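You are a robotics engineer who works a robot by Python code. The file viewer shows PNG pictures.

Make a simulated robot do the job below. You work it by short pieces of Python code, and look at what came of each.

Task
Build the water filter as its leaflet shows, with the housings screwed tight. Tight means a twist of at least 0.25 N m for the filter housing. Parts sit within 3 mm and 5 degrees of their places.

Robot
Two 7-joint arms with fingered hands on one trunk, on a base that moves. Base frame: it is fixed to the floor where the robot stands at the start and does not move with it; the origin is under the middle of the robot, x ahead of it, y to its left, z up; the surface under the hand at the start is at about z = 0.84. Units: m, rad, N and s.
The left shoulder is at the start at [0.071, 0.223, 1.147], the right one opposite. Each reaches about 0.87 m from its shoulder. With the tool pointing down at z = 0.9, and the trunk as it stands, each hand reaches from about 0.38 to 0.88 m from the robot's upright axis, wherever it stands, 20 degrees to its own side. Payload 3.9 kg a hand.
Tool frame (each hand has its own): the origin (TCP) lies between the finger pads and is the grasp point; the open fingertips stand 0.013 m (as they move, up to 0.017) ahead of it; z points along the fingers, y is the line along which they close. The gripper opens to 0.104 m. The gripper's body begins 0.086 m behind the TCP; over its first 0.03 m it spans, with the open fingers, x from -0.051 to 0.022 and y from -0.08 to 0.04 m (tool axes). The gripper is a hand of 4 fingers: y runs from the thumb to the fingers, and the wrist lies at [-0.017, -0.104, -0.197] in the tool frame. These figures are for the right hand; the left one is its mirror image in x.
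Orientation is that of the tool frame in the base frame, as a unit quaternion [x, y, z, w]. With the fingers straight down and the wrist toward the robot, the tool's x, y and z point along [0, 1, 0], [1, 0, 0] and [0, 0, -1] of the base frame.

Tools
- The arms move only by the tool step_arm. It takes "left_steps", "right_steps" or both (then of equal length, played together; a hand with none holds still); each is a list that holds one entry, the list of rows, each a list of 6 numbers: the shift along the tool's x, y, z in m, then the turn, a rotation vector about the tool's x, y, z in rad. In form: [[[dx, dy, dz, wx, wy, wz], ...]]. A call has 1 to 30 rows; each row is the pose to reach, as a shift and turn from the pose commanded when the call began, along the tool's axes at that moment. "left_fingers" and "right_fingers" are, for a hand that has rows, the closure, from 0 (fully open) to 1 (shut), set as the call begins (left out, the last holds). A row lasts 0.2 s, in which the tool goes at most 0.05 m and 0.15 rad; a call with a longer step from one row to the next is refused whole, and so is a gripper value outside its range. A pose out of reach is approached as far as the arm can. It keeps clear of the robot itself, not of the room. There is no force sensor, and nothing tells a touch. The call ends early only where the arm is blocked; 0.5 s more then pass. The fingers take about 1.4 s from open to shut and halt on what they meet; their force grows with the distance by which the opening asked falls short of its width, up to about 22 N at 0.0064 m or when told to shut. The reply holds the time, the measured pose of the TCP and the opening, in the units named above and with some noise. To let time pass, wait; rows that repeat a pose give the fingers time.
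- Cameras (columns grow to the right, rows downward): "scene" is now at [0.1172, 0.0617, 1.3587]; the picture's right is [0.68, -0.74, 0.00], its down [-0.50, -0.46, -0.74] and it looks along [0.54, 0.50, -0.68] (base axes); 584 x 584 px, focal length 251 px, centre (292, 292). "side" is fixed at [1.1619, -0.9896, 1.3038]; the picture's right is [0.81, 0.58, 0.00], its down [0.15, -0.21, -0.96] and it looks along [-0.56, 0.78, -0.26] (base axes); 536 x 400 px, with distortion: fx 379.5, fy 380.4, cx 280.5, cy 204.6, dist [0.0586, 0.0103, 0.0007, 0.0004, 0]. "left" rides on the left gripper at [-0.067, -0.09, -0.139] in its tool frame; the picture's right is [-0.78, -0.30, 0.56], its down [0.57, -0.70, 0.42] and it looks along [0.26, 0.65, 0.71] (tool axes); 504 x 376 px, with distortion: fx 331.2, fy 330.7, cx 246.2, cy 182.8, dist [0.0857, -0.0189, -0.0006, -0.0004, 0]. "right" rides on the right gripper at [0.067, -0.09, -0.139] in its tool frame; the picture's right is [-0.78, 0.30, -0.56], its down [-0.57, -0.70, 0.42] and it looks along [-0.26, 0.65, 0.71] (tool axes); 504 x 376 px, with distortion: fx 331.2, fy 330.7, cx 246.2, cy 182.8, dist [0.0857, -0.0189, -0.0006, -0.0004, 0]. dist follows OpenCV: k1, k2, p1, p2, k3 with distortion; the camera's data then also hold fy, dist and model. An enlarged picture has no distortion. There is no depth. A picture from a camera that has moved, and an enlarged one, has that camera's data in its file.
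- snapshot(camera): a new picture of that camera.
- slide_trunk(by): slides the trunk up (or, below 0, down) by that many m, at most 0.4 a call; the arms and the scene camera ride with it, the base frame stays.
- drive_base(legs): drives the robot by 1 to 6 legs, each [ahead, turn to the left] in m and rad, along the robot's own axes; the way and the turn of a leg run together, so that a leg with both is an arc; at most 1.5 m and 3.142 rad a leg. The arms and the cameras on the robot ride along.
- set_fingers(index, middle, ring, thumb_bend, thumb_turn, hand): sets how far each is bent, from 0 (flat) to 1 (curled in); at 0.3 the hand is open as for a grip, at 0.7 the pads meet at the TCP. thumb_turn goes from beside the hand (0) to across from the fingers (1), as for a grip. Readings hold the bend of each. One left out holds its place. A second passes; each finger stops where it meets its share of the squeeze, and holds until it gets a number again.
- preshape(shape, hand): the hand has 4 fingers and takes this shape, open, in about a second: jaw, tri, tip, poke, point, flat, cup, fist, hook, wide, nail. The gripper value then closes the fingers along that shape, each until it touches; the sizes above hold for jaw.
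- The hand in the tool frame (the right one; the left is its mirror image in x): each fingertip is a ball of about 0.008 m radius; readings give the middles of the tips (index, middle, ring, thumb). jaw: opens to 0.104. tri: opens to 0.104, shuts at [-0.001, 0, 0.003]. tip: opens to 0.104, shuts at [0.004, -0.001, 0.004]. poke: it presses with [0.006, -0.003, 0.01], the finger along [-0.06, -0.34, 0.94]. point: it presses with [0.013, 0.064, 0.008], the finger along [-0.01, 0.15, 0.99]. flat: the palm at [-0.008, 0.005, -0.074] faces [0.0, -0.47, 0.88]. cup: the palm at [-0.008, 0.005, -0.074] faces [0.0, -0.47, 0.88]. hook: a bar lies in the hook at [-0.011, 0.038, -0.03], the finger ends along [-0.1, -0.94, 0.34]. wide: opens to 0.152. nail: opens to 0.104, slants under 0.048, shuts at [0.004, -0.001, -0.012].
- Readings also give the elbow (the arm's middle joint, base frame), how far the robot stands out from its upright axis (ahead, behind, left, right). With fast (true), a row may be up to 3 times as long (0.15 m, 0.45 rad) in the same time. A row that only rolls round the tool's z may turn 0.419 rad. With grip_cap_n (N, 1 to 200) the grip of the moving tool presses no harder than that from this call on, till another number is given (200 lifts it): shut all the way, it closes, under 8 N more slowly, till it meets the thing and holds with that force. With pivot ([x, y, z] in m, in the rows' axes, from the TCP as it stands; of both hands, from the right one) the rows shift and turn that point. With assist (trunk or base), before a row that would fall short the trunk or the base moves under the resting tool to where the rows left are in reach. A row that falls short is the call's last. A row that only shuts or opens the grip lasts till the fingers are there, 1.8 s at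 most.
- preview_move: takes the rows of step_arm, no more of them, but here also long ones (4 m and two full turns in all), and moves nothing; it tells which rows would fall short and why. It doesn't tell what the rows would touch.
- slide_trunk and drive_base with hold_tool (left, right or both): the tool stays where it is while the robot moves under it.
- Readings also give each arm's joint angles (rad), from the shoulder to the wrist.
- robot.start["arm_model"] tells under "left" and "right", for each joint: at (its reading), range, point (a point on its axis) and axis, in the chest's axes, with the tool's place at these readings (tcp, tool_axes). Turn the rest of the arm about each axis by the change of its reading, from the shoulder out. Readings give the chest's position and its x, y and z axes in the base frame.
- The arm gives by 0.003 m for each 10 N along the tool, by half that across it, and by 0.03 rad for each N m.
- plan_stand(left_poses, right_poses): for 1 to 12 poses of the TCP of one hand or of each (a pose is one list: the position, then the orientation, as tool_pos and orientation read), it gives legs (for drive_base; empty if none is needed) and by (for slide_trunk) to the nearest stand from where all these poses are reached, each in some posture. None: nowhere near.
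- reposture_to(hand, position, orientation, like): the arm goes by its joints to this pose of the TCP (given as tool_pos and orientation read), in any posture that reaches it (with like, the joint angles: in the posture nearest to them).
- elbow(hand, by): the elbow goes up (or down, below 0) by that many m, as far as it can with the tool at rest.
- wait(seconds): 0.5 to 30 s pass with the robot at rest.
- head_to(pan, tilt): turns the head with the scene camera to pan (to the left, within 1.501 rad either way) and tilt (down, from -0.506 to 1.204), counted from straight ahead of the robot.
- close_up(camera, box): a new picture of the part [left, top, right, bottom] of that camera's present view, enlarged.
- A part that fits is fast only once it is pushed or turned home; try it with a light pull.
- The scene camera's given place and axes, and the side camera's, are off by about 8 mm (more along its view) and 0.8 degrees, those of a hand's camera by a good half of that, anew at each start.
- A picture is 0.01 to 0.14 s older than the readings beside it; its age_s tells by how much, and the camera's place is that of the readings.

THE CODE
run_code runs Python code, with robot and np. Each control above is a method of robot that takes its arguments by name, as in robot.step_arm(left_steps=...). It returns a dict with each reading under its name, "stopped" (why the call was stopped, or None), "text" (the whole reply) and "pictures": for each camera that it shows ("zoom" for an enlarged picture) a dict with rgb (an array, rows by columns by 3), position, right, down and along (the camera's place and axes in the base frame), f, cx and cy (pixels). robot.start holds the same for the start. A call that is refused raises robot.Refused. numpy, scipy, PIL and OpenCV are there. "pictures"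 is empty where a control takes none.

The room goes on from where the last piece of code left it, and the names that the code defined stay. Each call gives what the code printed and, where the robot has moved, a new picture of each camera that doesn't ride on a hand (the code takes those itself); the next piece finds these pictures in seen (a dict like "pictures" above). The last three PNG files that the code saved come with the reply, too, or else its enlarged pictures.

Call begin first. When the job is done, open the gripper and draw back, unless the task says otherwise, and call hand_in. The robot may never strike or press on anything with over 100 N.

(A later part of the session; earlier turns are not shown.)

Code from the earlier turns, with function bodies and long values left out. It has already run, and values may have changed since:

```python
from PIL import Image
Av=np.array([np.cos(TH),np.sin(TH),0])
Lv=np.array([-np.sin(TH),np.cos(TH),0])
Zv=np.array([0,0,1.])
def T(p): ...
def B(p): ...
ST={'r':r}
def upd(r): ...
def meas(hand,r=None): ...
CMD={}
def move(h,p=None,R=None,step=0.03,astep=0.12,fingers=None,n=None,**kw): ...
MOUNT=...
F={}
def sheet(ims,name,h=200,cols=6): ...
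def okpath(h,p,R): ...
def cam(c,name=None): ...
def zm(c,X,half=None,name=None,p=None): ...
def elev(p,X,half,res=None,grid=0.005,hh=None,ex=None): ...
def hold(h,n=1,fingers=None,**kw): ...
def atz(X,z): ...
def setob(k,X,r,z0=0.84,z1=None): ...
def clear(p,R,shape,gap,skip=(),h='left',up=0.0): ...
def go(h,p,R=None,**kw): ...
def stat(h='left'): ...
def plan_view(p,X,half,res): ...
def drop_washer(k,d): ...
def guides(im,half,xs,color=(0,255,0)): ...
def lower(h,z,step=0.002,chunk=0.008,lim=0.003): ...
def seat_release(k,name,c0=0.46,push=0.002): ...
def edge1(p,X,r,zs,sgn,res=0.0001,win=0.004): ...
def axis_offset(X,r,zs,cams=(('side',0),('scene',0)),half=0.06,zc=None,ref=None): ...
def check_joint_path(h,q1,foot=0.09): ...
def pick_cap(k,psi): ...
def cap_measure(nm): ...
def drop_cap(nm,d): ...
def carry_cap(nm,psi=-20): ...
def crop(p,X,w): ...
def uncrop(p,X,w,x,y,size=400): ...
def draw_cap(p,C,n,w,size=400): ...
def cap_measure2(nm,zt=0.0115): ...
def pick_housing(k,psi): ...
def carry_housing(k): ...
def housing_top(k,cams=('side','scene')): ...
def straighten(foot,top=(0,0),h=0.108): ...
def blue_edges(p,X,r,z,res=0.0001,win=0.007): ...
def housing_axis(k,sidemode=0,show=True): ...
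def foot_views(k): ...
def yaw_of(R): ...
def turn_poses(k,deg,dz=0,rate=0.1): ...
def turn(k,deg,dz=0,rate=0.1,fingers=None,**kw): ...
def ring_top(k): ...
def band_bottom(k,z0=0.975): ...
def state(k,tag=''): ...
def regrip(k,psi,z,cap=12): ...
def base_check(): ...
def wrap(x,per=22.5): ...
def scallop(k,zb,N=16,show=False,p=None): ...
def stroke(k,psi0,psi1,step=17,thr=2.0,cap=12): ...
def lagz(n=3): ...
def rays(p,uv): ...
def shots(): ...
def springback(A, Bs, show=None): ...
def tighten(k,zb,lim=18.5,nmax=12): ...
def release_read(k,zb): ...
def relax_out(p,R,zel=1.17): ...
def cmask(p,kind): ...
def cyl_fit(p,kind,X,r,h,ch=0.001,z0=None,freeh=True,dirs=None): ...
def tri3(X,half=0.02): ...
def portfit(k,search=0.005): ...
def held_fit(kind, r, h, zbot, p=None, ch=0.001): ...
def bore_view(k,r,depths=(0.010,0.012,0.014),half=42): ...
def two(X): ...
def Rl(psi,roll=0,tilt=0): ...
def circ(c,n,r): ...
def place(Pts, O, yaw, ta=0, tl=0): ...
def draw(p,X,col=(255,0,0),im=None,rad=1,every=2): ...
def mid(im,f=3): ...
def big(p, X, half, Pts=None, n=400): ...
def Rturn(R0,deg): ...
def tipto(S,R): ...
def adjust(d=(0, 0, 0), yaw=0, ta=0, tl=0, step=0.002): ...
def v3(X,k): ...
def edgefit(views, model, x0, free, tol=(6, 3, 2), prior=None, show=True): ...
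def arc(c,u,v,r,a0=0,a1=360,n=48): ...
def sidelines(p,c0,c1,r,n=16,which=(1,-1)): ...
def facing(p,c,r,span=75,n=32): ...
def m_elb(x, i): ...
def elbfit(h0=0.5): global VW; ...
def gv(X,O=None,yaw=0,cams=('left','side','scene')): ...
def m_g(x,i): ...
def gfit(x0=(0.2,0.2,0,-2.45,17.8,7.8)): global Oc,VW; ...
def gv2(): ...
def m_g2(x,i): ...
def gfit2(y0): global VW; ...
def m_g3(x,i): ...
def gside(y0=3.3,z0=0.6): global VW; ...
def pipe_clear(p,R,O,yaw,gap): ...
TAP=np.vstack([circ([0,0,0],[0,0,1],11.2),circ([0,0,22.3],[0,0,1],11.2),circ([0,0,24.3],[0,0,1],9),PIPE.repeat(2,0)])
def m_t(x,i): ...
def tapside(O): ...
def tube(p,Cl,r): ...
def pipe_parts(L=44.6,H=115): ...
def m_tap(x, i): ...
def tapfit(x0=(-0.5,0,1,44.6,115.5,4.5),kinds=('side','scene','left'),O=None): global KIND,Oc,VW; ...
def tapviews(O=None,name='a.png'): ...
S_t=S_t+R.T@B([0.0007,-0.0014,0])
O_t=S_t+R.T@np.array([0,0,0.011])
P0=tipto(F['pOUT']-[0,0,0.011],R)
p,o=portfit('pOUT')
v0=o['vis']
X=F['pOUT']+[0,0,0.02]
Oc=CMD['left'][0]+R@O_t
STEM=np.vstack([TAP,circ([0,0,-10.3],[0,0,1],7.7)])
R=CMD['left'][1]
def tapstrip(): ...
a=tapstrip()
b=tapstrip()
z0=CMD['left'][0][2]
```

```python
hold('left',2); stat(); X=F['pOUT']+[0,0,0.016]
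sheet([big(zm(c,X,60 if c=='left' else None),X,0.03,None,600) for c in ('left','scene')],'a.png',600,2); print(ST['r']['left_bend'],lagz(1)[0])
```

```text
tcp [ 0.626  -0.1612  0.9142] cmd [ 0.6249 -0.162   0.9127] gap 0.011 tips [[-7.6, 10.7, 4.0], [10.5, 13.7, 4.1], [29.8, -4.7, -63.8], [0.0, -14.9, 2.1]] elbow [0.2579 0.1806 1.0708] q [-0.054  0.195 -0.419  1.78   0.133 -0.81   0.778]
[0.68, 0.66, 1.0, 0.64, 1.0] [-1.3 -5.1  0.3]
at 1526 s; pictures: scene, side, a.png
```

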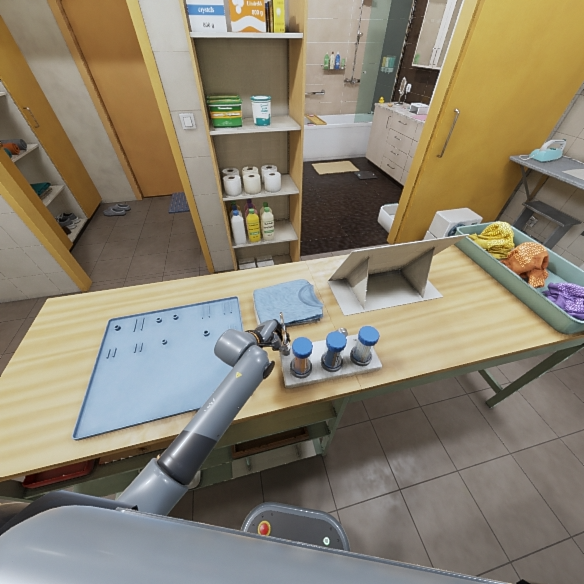

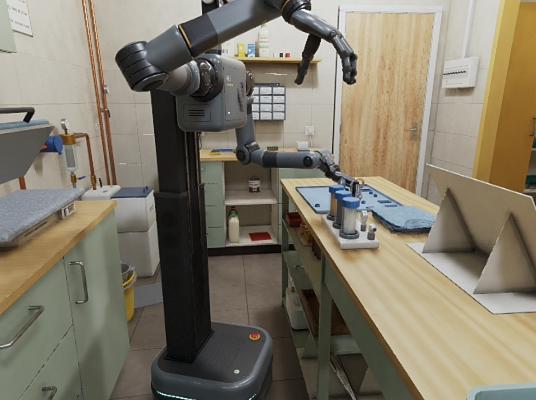

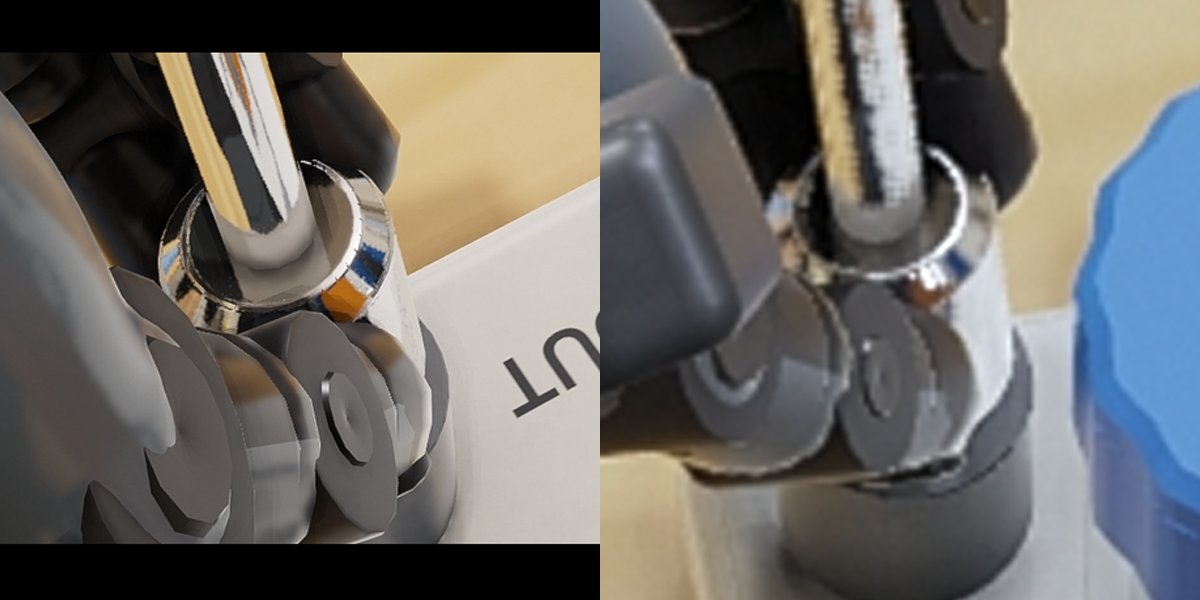

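```python
adjust((0,0,0.5),yaw=3.0,ta=-2.8,tl=-2.6); hold('left',1); stat()
tapviews(F['pOUT']+[0,0,0.004])
```

```text
tcp [ 0.6238 -0.1636  0.9125] cmd [ 0.6235 -0.1632  0.9132] gap 0.0109 tips [[-7.6, 10.7, 4.0], [10.5, 13.7, 4.1], [29.8, -4.7, -63.8], [1.4, -15.1, 2.5]] elbow [0.2604 0.1817 1.0725] q [-0.052  0.223 -0.492  1.775 -0.037 -0.803  0.941]
at 1528 s; pictures: scene, side, a.png
```

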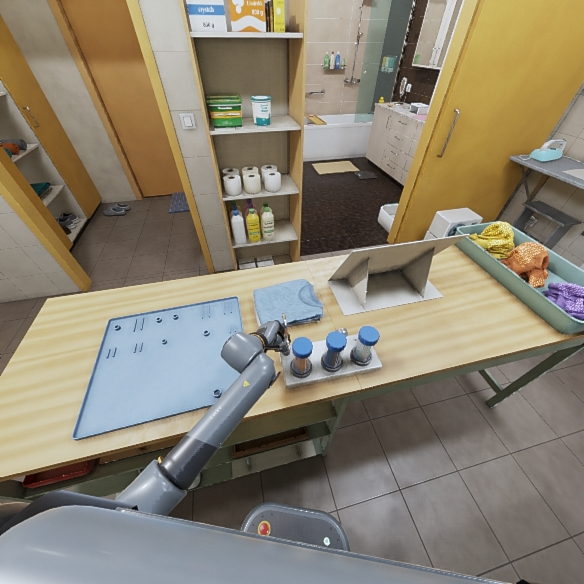

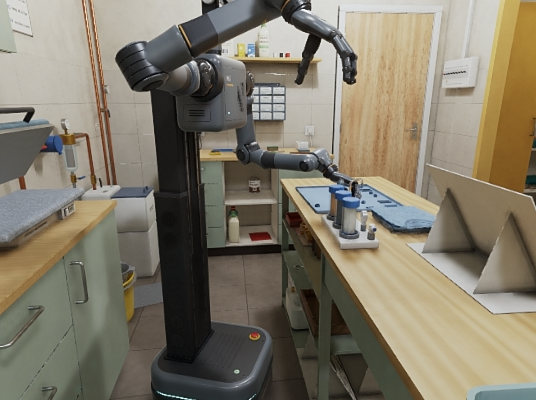

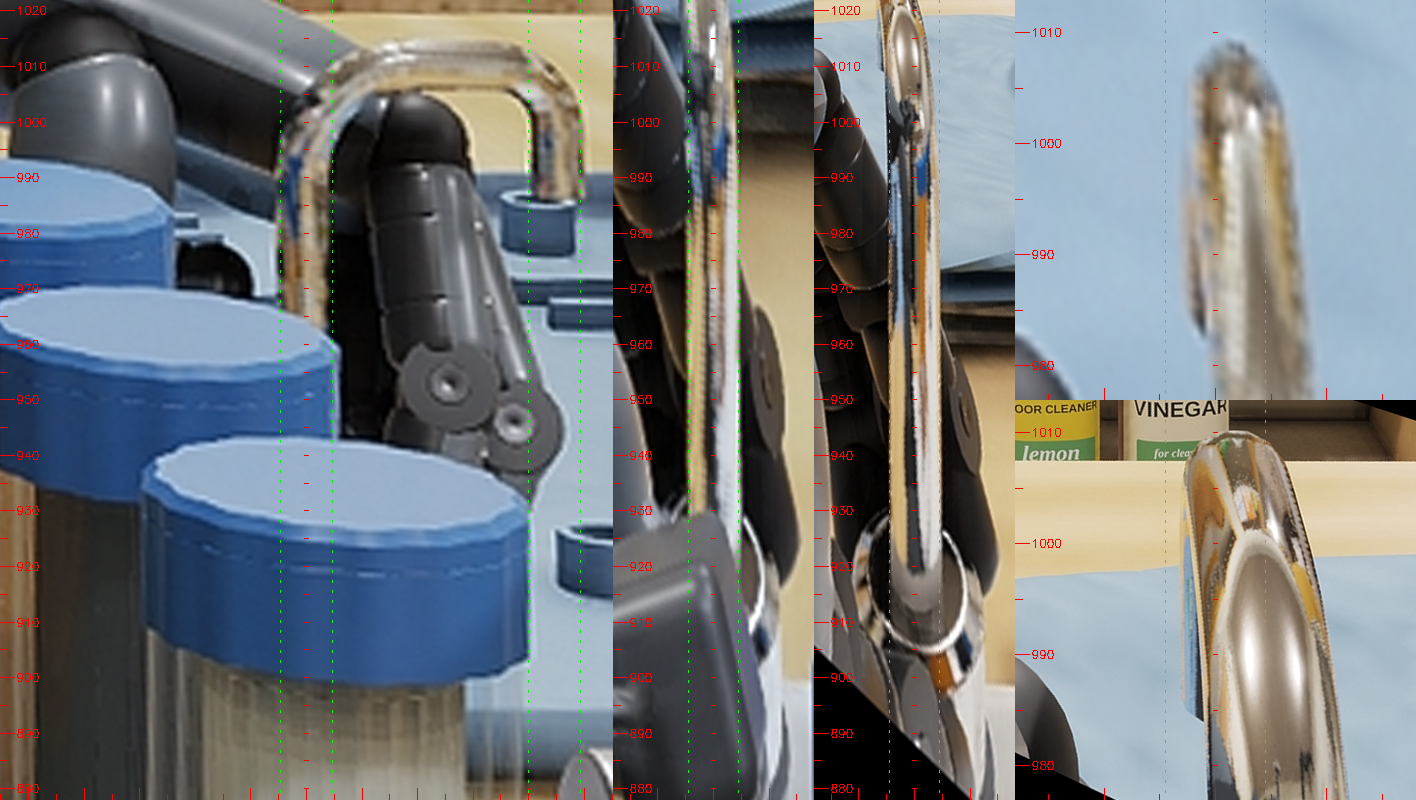

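```python
adjust((0,0,0),yaw=2.3); hold('left',1); stat()
tapviews(F['pOUT']+[0,0,0.004])
```

```text
tcp [ 0.6238 -0.1633  0.9127] cmd [ 0.6235 -0.1633  0.9132] gap 0.0111 tips [[-7.6, 10.7, 4.0], [11.2, 12.2, 4.3], [29.8, -4.7, -63.8], [-0.2, -15.0, 2.4]] elbow [0.2608 0.1837 1.0725] q [-0.059  0.22  -0.504  1.77  -0.098 -0.803  1.012]
at 1529 s; pictures: scene, side, a.png
```

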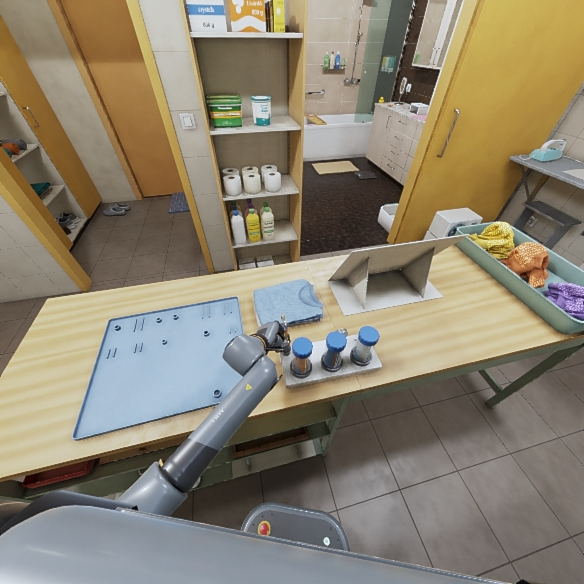

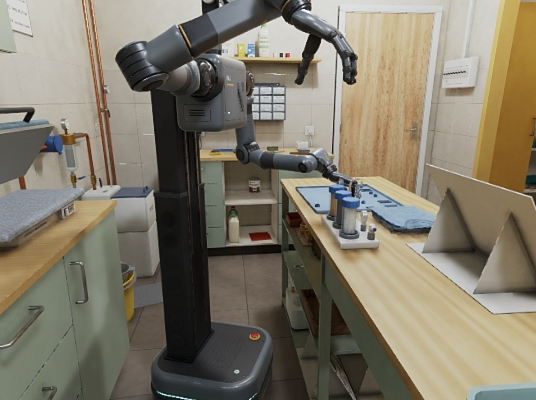

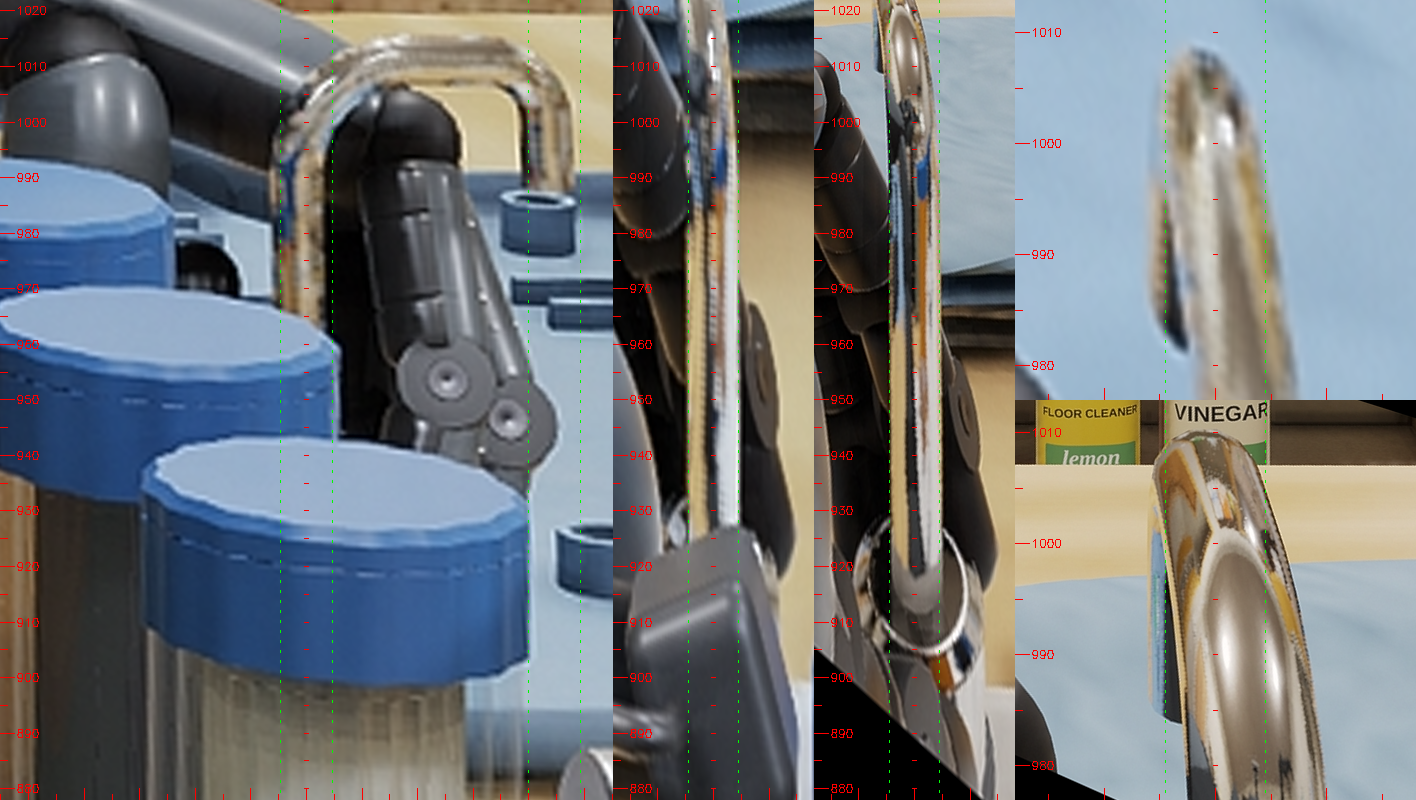

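```python
adjust((0,0,0),yaw=-1.3,ta=0.5); hold('left',1); z0=CMD['left'][0][2]
lower('left',z0-0.0045,step=0.001,chunk=0.0015,lim=0.003); hold('left',1); stat()
tapviews(F['pOUT']+[0,0,0.0])
```

```text
z 0.9117 lag 0.5 tipz [  3.9   4.3 -63.8   2.4]
  z 0.9102 lag 0.8 tipz [  3.3   4.3 -63.8   2.4]
  z 0.9087 lag 0.3 tipz [  3.3   4.3 -63.8   2.4]
tcp [ 0.6244 -0.1626  0.9088] cmd [ 0.6238 -0.1633  0.9087] gap 0.0114 tips [[-8.3, 10.7, 3.3], [11.2, 12.2, 4.3], [29.8, -4.7, -63.8], [-0.2, -15.0, 2.4]] elbow [0.2609 0.1855 1.0731] q [-0.049  0.232 -0.506  1.761 -0.066 -0.798  0.995]
at 1532 s; pictures: scene, side, a.png
```

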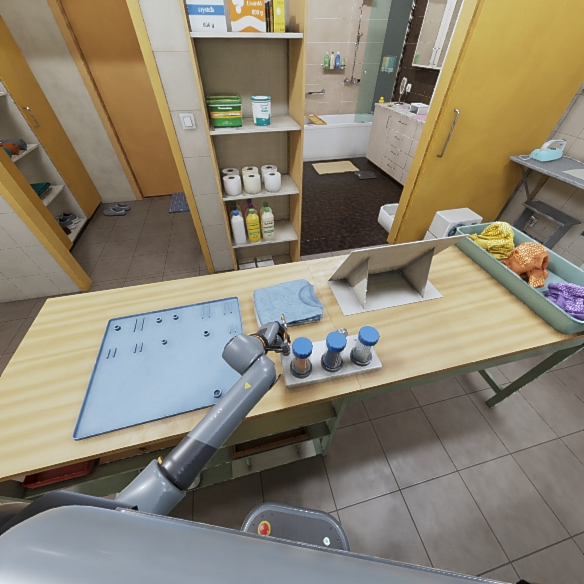

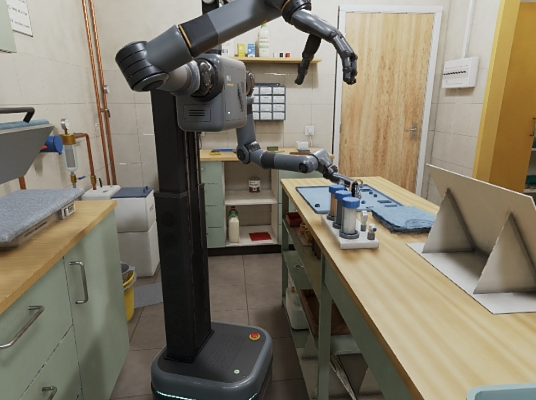

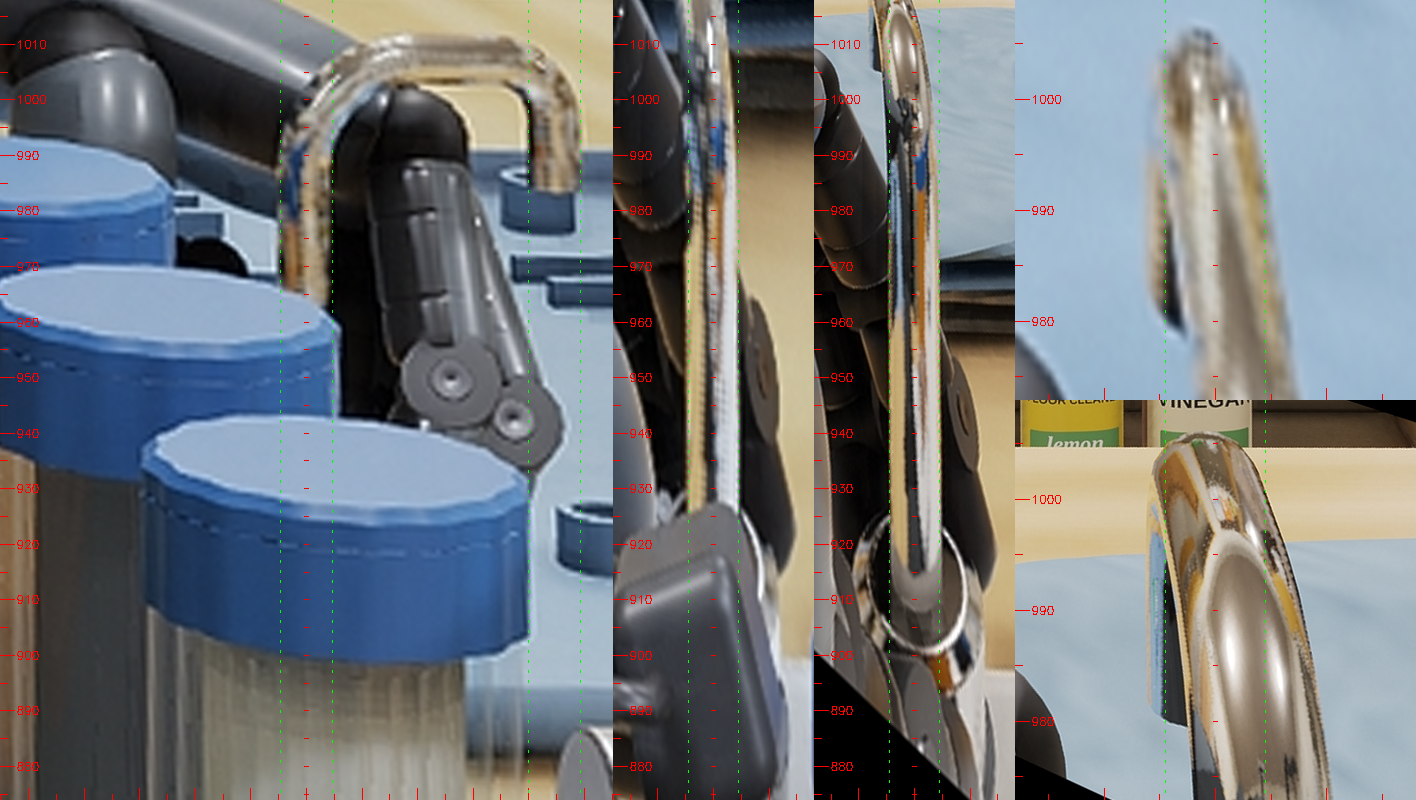

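```python
def taptop():
    Y=F['pOUT']+B([0.027,0,0.115]); ps=zm('side',Y); zs=np.arange(0.108,0.128,0.0001); im=np.asarray(ps['rgb']).astype(np.float32)
    return guides(elev(ps,Y,0.03,hh=0.025,grid=0.005,res=0.00015,ex=Av),0.03,[-0.0317,-0.0223,0.0129,0.0223])
def spout():
    Y2=F['pOUT']+B([0.0446,-0.0446*np.sin(np.radians(2.45)),0.1]); return guides(elev(zm('scene',Y2),Y2,0.015,hh=0.025,grid=0.005,res=0.00015,ex=-Lv),0.015,[-0.0045,0.0045])
ims=[taptop(),spout()]
adjust((0,0,0),yaw=-1.8); hold('left',1); z0=CMD['left'][0][2]
move('left',atz(CMD['left'][0],z0-0.003),step=0.001); hold('left',2); stat(); ims+=[taptop(),spout()]
move('left',atz(CMD['left'][0],z0+0.0025),step=0.001); hold('left',2); stat(); ims+=[taptop(),spout()]
move('left',atz(CMD['left'][0],z0),step=0.001); hold('left',1)
Image.fromarray(np.hstack(ims)).save('a.png')
```

```text
tcp [ 0.626  -0.1639  0.9086] cmd [ 0.6237 -0.1632  0.9057] gap 0.012 tips [[-7.6, 10.3, 4.4], [11.9, 12.5, 2.3], [29.8, -4.7, -63.8], [-0.2, -15.0, 2.4]] elbow [0.2694 0.1914 1.0716] q [-0.037  0.255 -0.51   1.756 -0.024 -0.784  0.969]
tcp [ 0.6257 -0.1637  0.9091] cmd [ 0.6237 -0.1632  0.9112] gap 0.0117 tips [[-8.7, 11.0, 3.9], [11.3, 13.2, 4.2], [29.8, -4.7, -63.8], [-0.2, -15.0, 2.4]] elbow [0.2694 0.1914 1.0716] q [-0.038  0.255 -0.511  1.765 -0.023 -0.796  0.969]
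at 1538 s; pictures: scene, side, a.png
```

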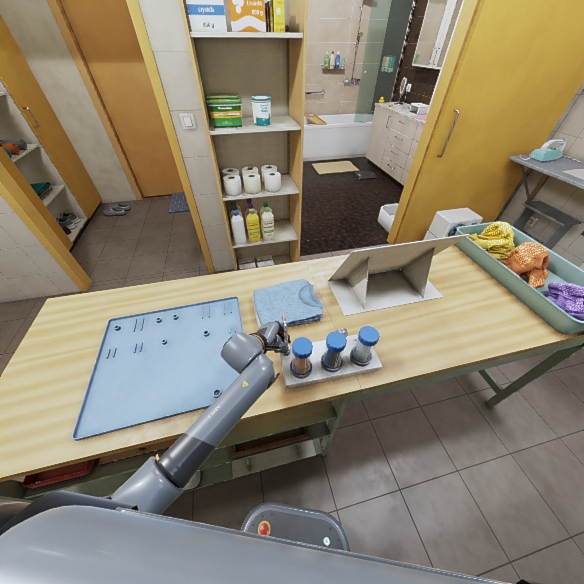

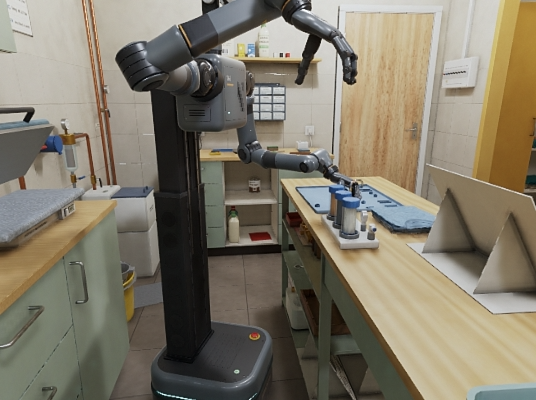

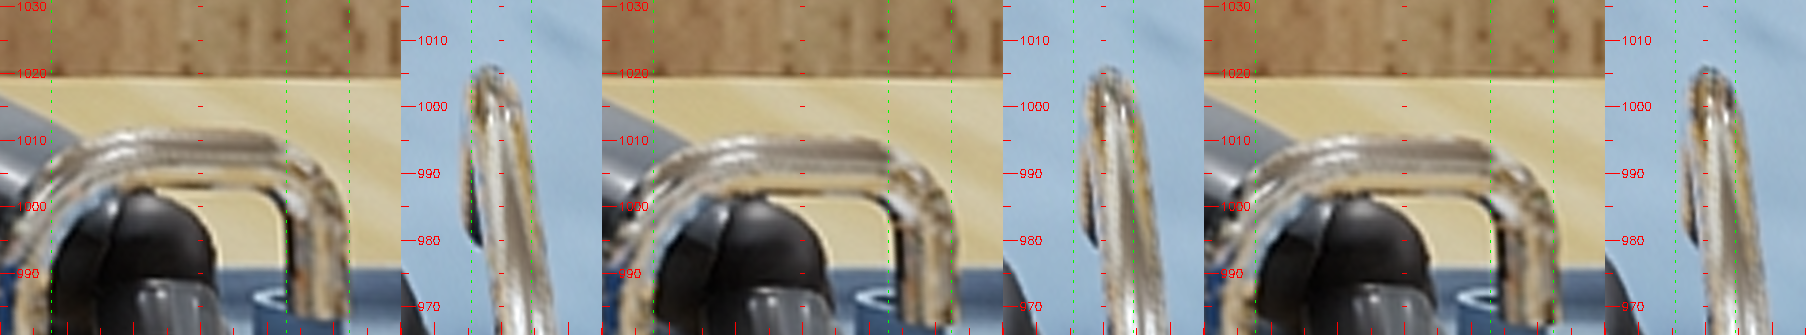

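```python
hold('left',1,0.64); hold('left',2); R=CMD['left'][1]; zt=R[:,2]; P_=CMD['left'][0].copy()
print([pipe_clear(P_-zt*d,R,F['pOUT'],-3.5,0.036) for d in (0,0.02,0.04,0.08,0.12)],[clear(P_-zt*d,R,'tri',0.036,('pOUT',)) for d in (0,0.04,0.08)])
go('left',P_-zt*0.03,R,step=0.006); go('left',P_-zt*0.12,R,step=0.015); stat()
go('left',B([0.68,-0.04,1.08]),step=0.02); stat()
X=atz(F['s2'],0.93)+B([0.03,0,0]); sheet([zm('scene',X,70)['rgb'],zm('side',X,60)['rgb']],'a.png',584,2)
```

```text
[0.0078, 0.006, 0.0061, 0.0163, 0.03] [(0.0132, 'H3'), (0.0277, 'H3'), (0.0439, 'H3')]
tcp [ 0.6266 -0.1084  1.0153] cmd [ 0.6273 -0.1078  1.0151] gap 0.0365 tips [[-8.8, 26.9, 3.8], [10.9, 27.0, 3.8], [29.7, -7.4, -54.5], [1.3, -27.0, 3.1]] elbow [0.2799 0.2396 1.0869] q [-0.07   0.426 -0.398  2.135  0.175 -1.063  0.929]
tcp [ 0.6793 -0.04    1.0813] cmd [ 0.68 -0.04  1.08] gap 0.0365 tips [[-8.8, 26.9, 3.8], [10.9, 27.0, 3.8], [29.7, -7.4, -54.5], [1.3, -27.0, 3.1]] elbow [0.3178 0.2711 1.1137] q [ 0.005  0.579 -0.148  2.183  0.506 -1.178  0.824]
at 1544 s; pictures: scene, side, a.png
```

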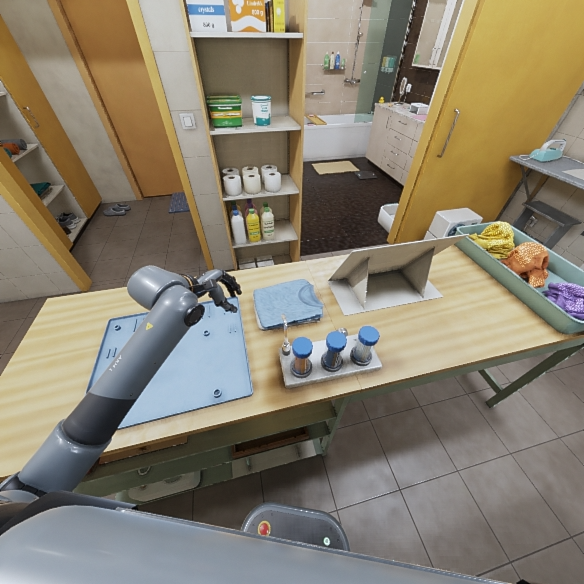

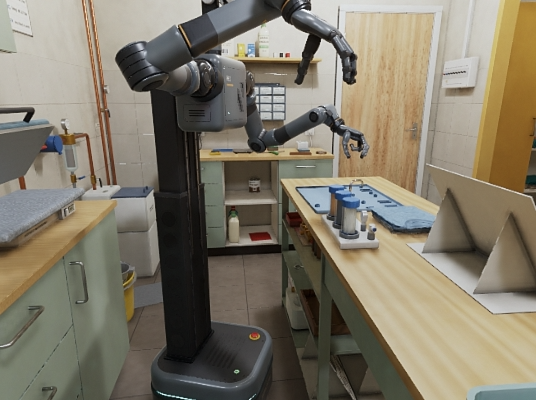

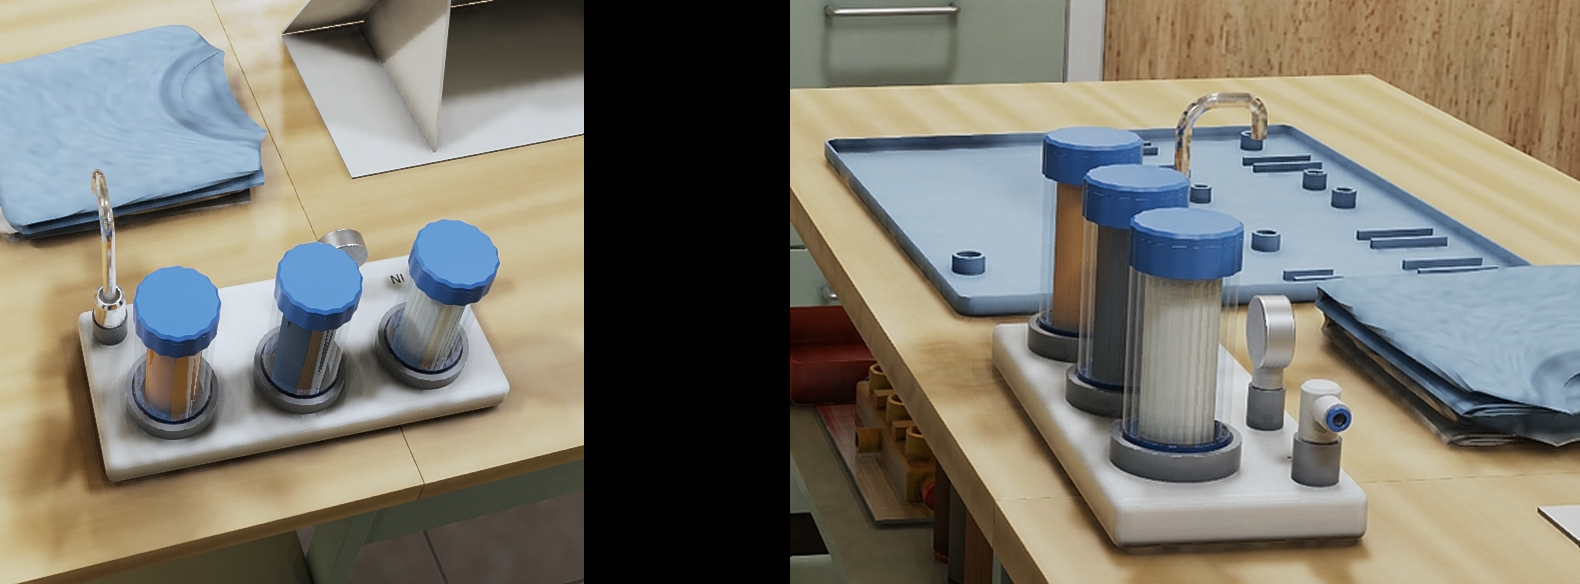

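```python
setob('TAP',F['pOUT']+B([0.022,0,0]),0.03,z1=1.013)
R=Rl(-70,-25); cp=F['pOUT']+B([0.02,0.06,0.37]); Pv=cp-R@MOUNT['left'][0]; print(T(Pv),clear(Pv,R,'tri',0.04))
go('left',B([0.68,-0.06,1.14]),Rl(-40,-28),step=0.025); go('left',Pv,R,step=0.025); hold('left',2); stat()
p0=cam('left'); X=F['pOUT']+B([0.02,0,0.115]); pA=zm('left',X-[0,0,0.03],70); XG=F['pG']+[0,0,0.035]; pB=zm('left',XG,42); XE=F['pIN']+B([0,-0.008,0.017]); pC=zm('left',XE,42)
sheet([p0['rgb'],plan_view(pA,X,0.04,0.0002),plan_view(pB,XG,0.04,0.0002),plan_view(pC,XE,0.04,0.0002)],'a.png',401,2)
```

```text
[ 0.6787 -0.1868  1.1026] (0.0779, 'TAP')
tcp [ 0.6796 -0.1867  1.1038] cmd [ 0.6787 -0.1868  1.1026] gap 0.0365 tips [[-8.8, 26.9, 3.8], [10.9, 27.0, 3.8], [29.7, -7.4, -54.5], [1.3, -27.0, 3.1]] elbow [0.4758 0.1674 1.1899] q [ 0.688  0.553 -0.367  1.56   1.314 -1.41  -0.072]
at 1549 s; pictures: scene, side, a.png
```

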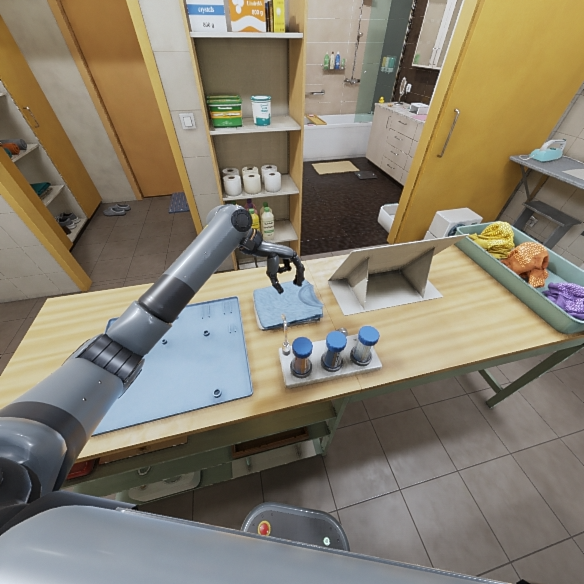

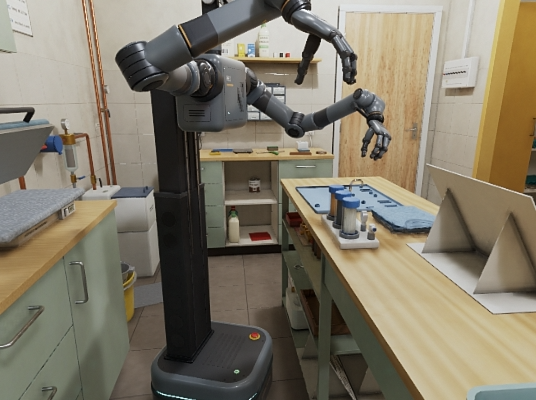

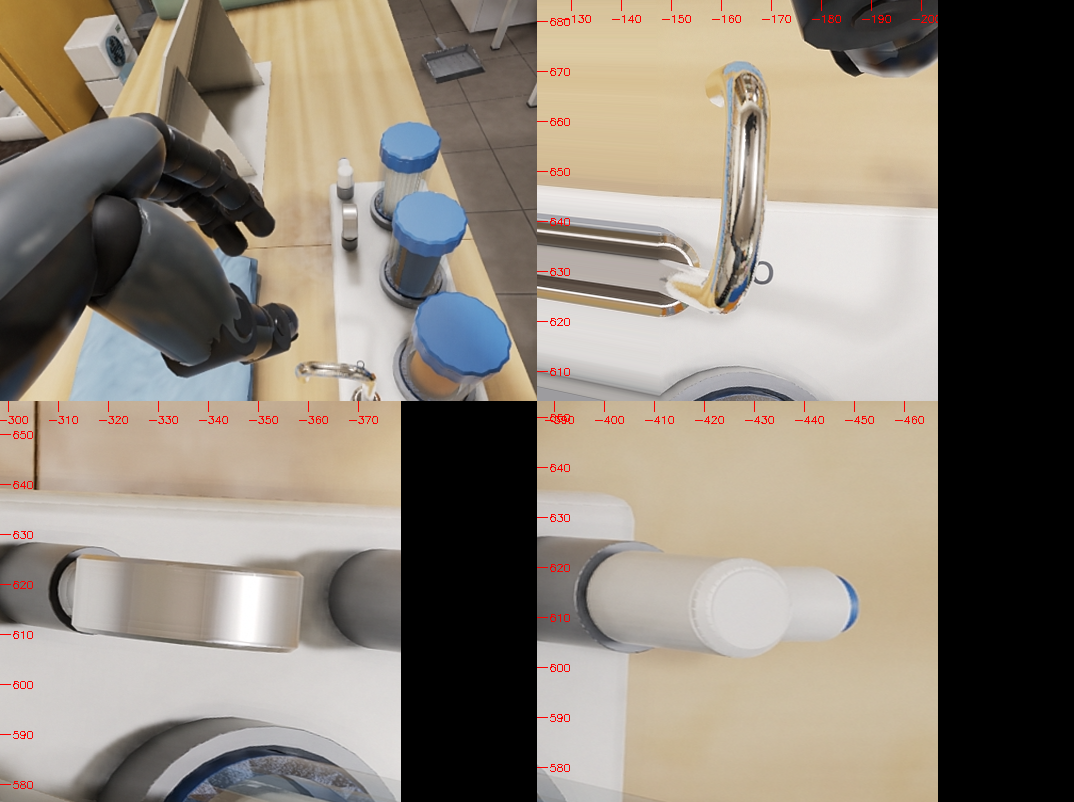

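```python
for psi,roll,c in [(-105,-30,[0.74,-0.12,1.22]),(-100,-25,[0.72,-0.12,1.22]),(-95,-25,[0.70,-0.12,1.22])]:
    R=Rl(psi,roll); Pv=B(c)-R@MOUNT['left'][0]; ok=okpath('left',Pv,R); print(T(Pv),clear(Pv,R,'tri',0.04),ok)
    if ok: break
if ok:
    go('left',Pv,R,step=0.02); hold('left',2)
    sheet([cam('left')['rgb'],zm('left',F['pG']+B([0,-0.03,0.02]),60)['rgb'],zm('left',F['pOUT']+[0,0,0.02],60)['rgb']],'a.png',376,3)
```

```text
preview: left hand would fall short: row 5 (row 5: the arm is stretched; short by 0.009 m and 0.105 rad; no clear posture reaches the last pose from here; it does with the base 0.1 m ahead and 0.0 to the left; it does with the tool turned by [0.244, -0.454, 0
[ 0.707  -0.2046  1.062 ] (0.051, 'TAP') False
[ 0.7081 -0.2095  1.0618] (0.0507, 'TAP') True
at 1552 s; pictures: scene, side, a.png
```

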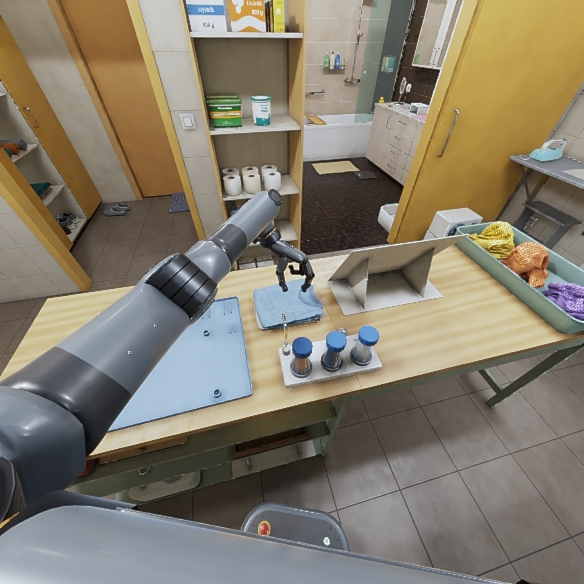

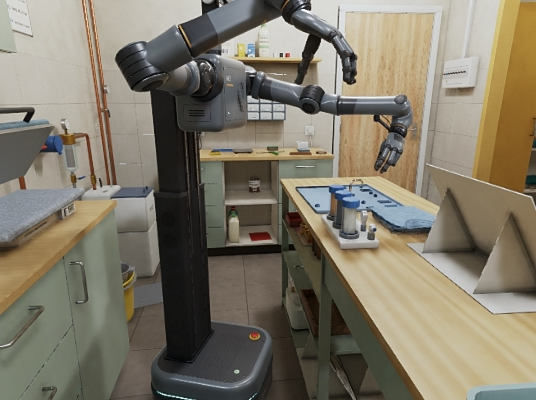

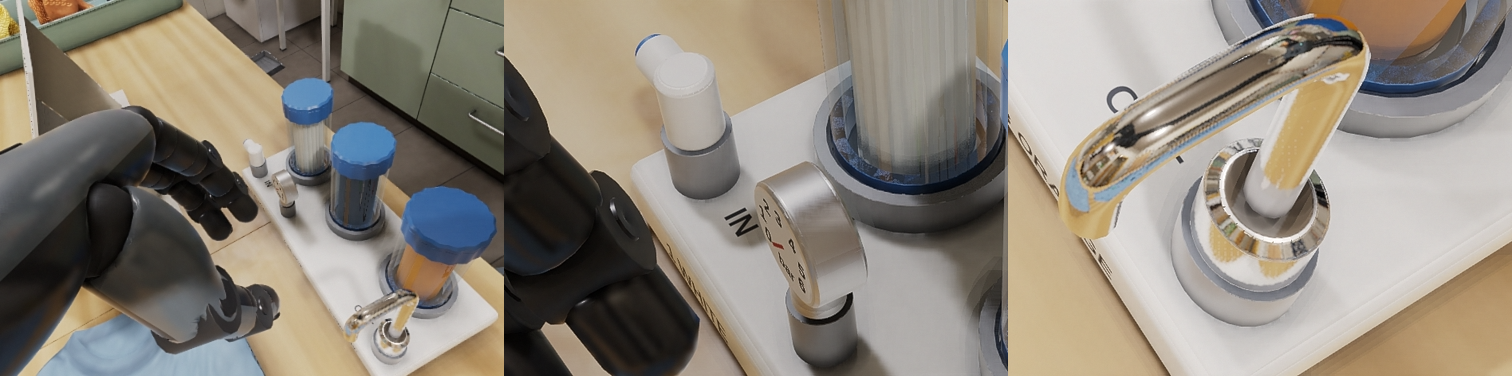

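```python
go('left',B([0.68,-0.06,1.15]),Rl(-60,-10),step=0.025); go('left',B([0.62,0.16,1.16]),Rl(-30,0),step=0.03)
upd(robot.preshape(shape='jaw',hand='left')); hold('left',2,0.0); upd(robot.wait(seconds=2)); stat(); print(ST['r']['right_finger_gap'],T(meas('right')[0]))
base_check(); print([band_bottom(k) for k in ('s1','s2','s3')])
X=atz(F['s2'],0.93)+B([0.03,0,0]); sheet([zm('scene',X,70)['rgb'],zm('side',X,60)['rgb']],'a.png',500,2)
```

```text
tcp [0.6202 0.1581 1.159 ] cmd [0.62 0.16 1.16] gap 0.1015 tips [[-11.9, 58.3, 3.2], [10.5, 59.3, 4.1], [35.2, 58.6, 0.9], [0.0, -61.1, 1.3]] elbow [0.2677 0.3753 1.1882] q [-0.321  0.874  0.466  2.445  1.016 -1.471  0.229]
0.1037 [ 0.3808 -0.6601  1.3401]
base [('pOUT', [-0.2, -0.2], np.float64(0.4)), ('s3', [-0.1, -0.1], np.float64(0.7)), ('s1', [0.3, -0.1], np.float64(0.72))]
[(0.9724, 41), (0.9719, 23), (0.972, 21)]
at 1560 s; pictures: scene, side, a.png
```

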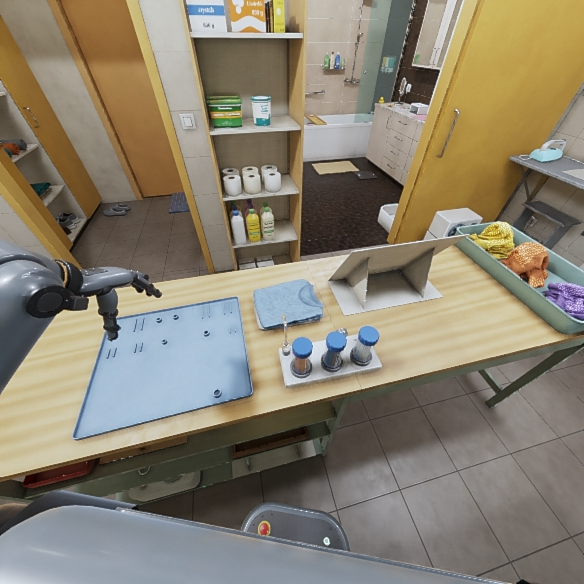

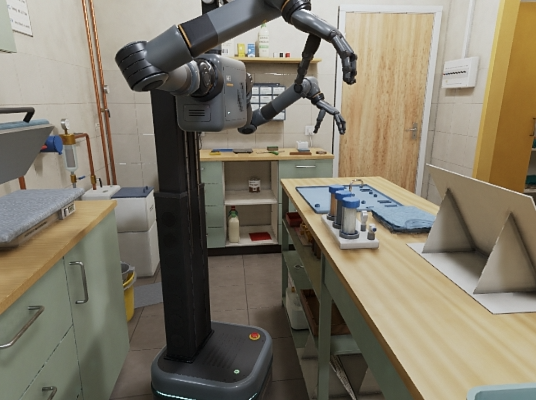

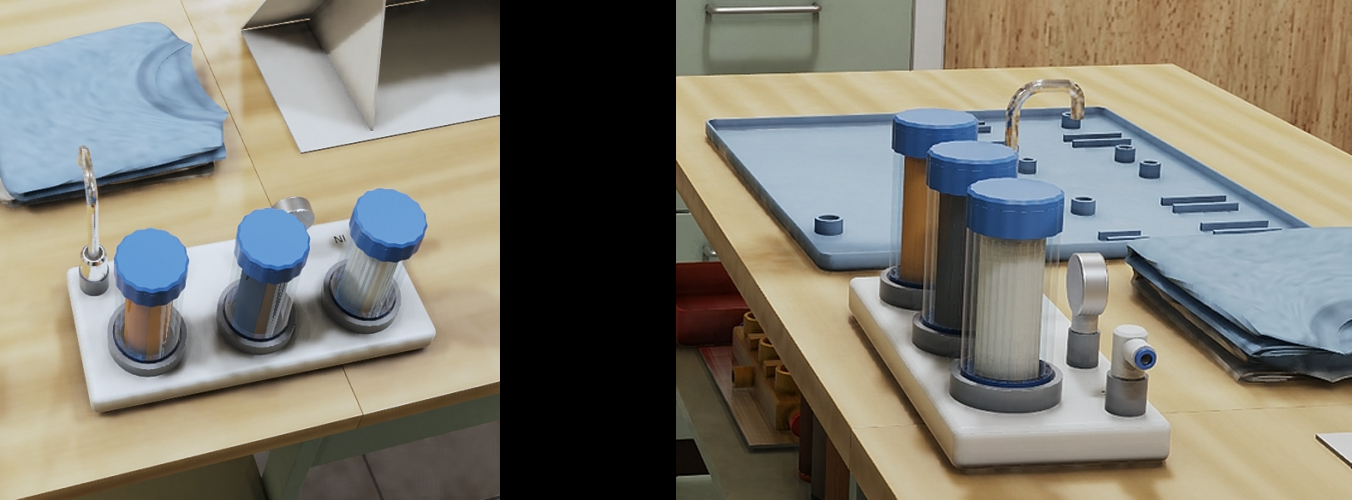

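Request:
hand_in()

```text
Handed in.
```

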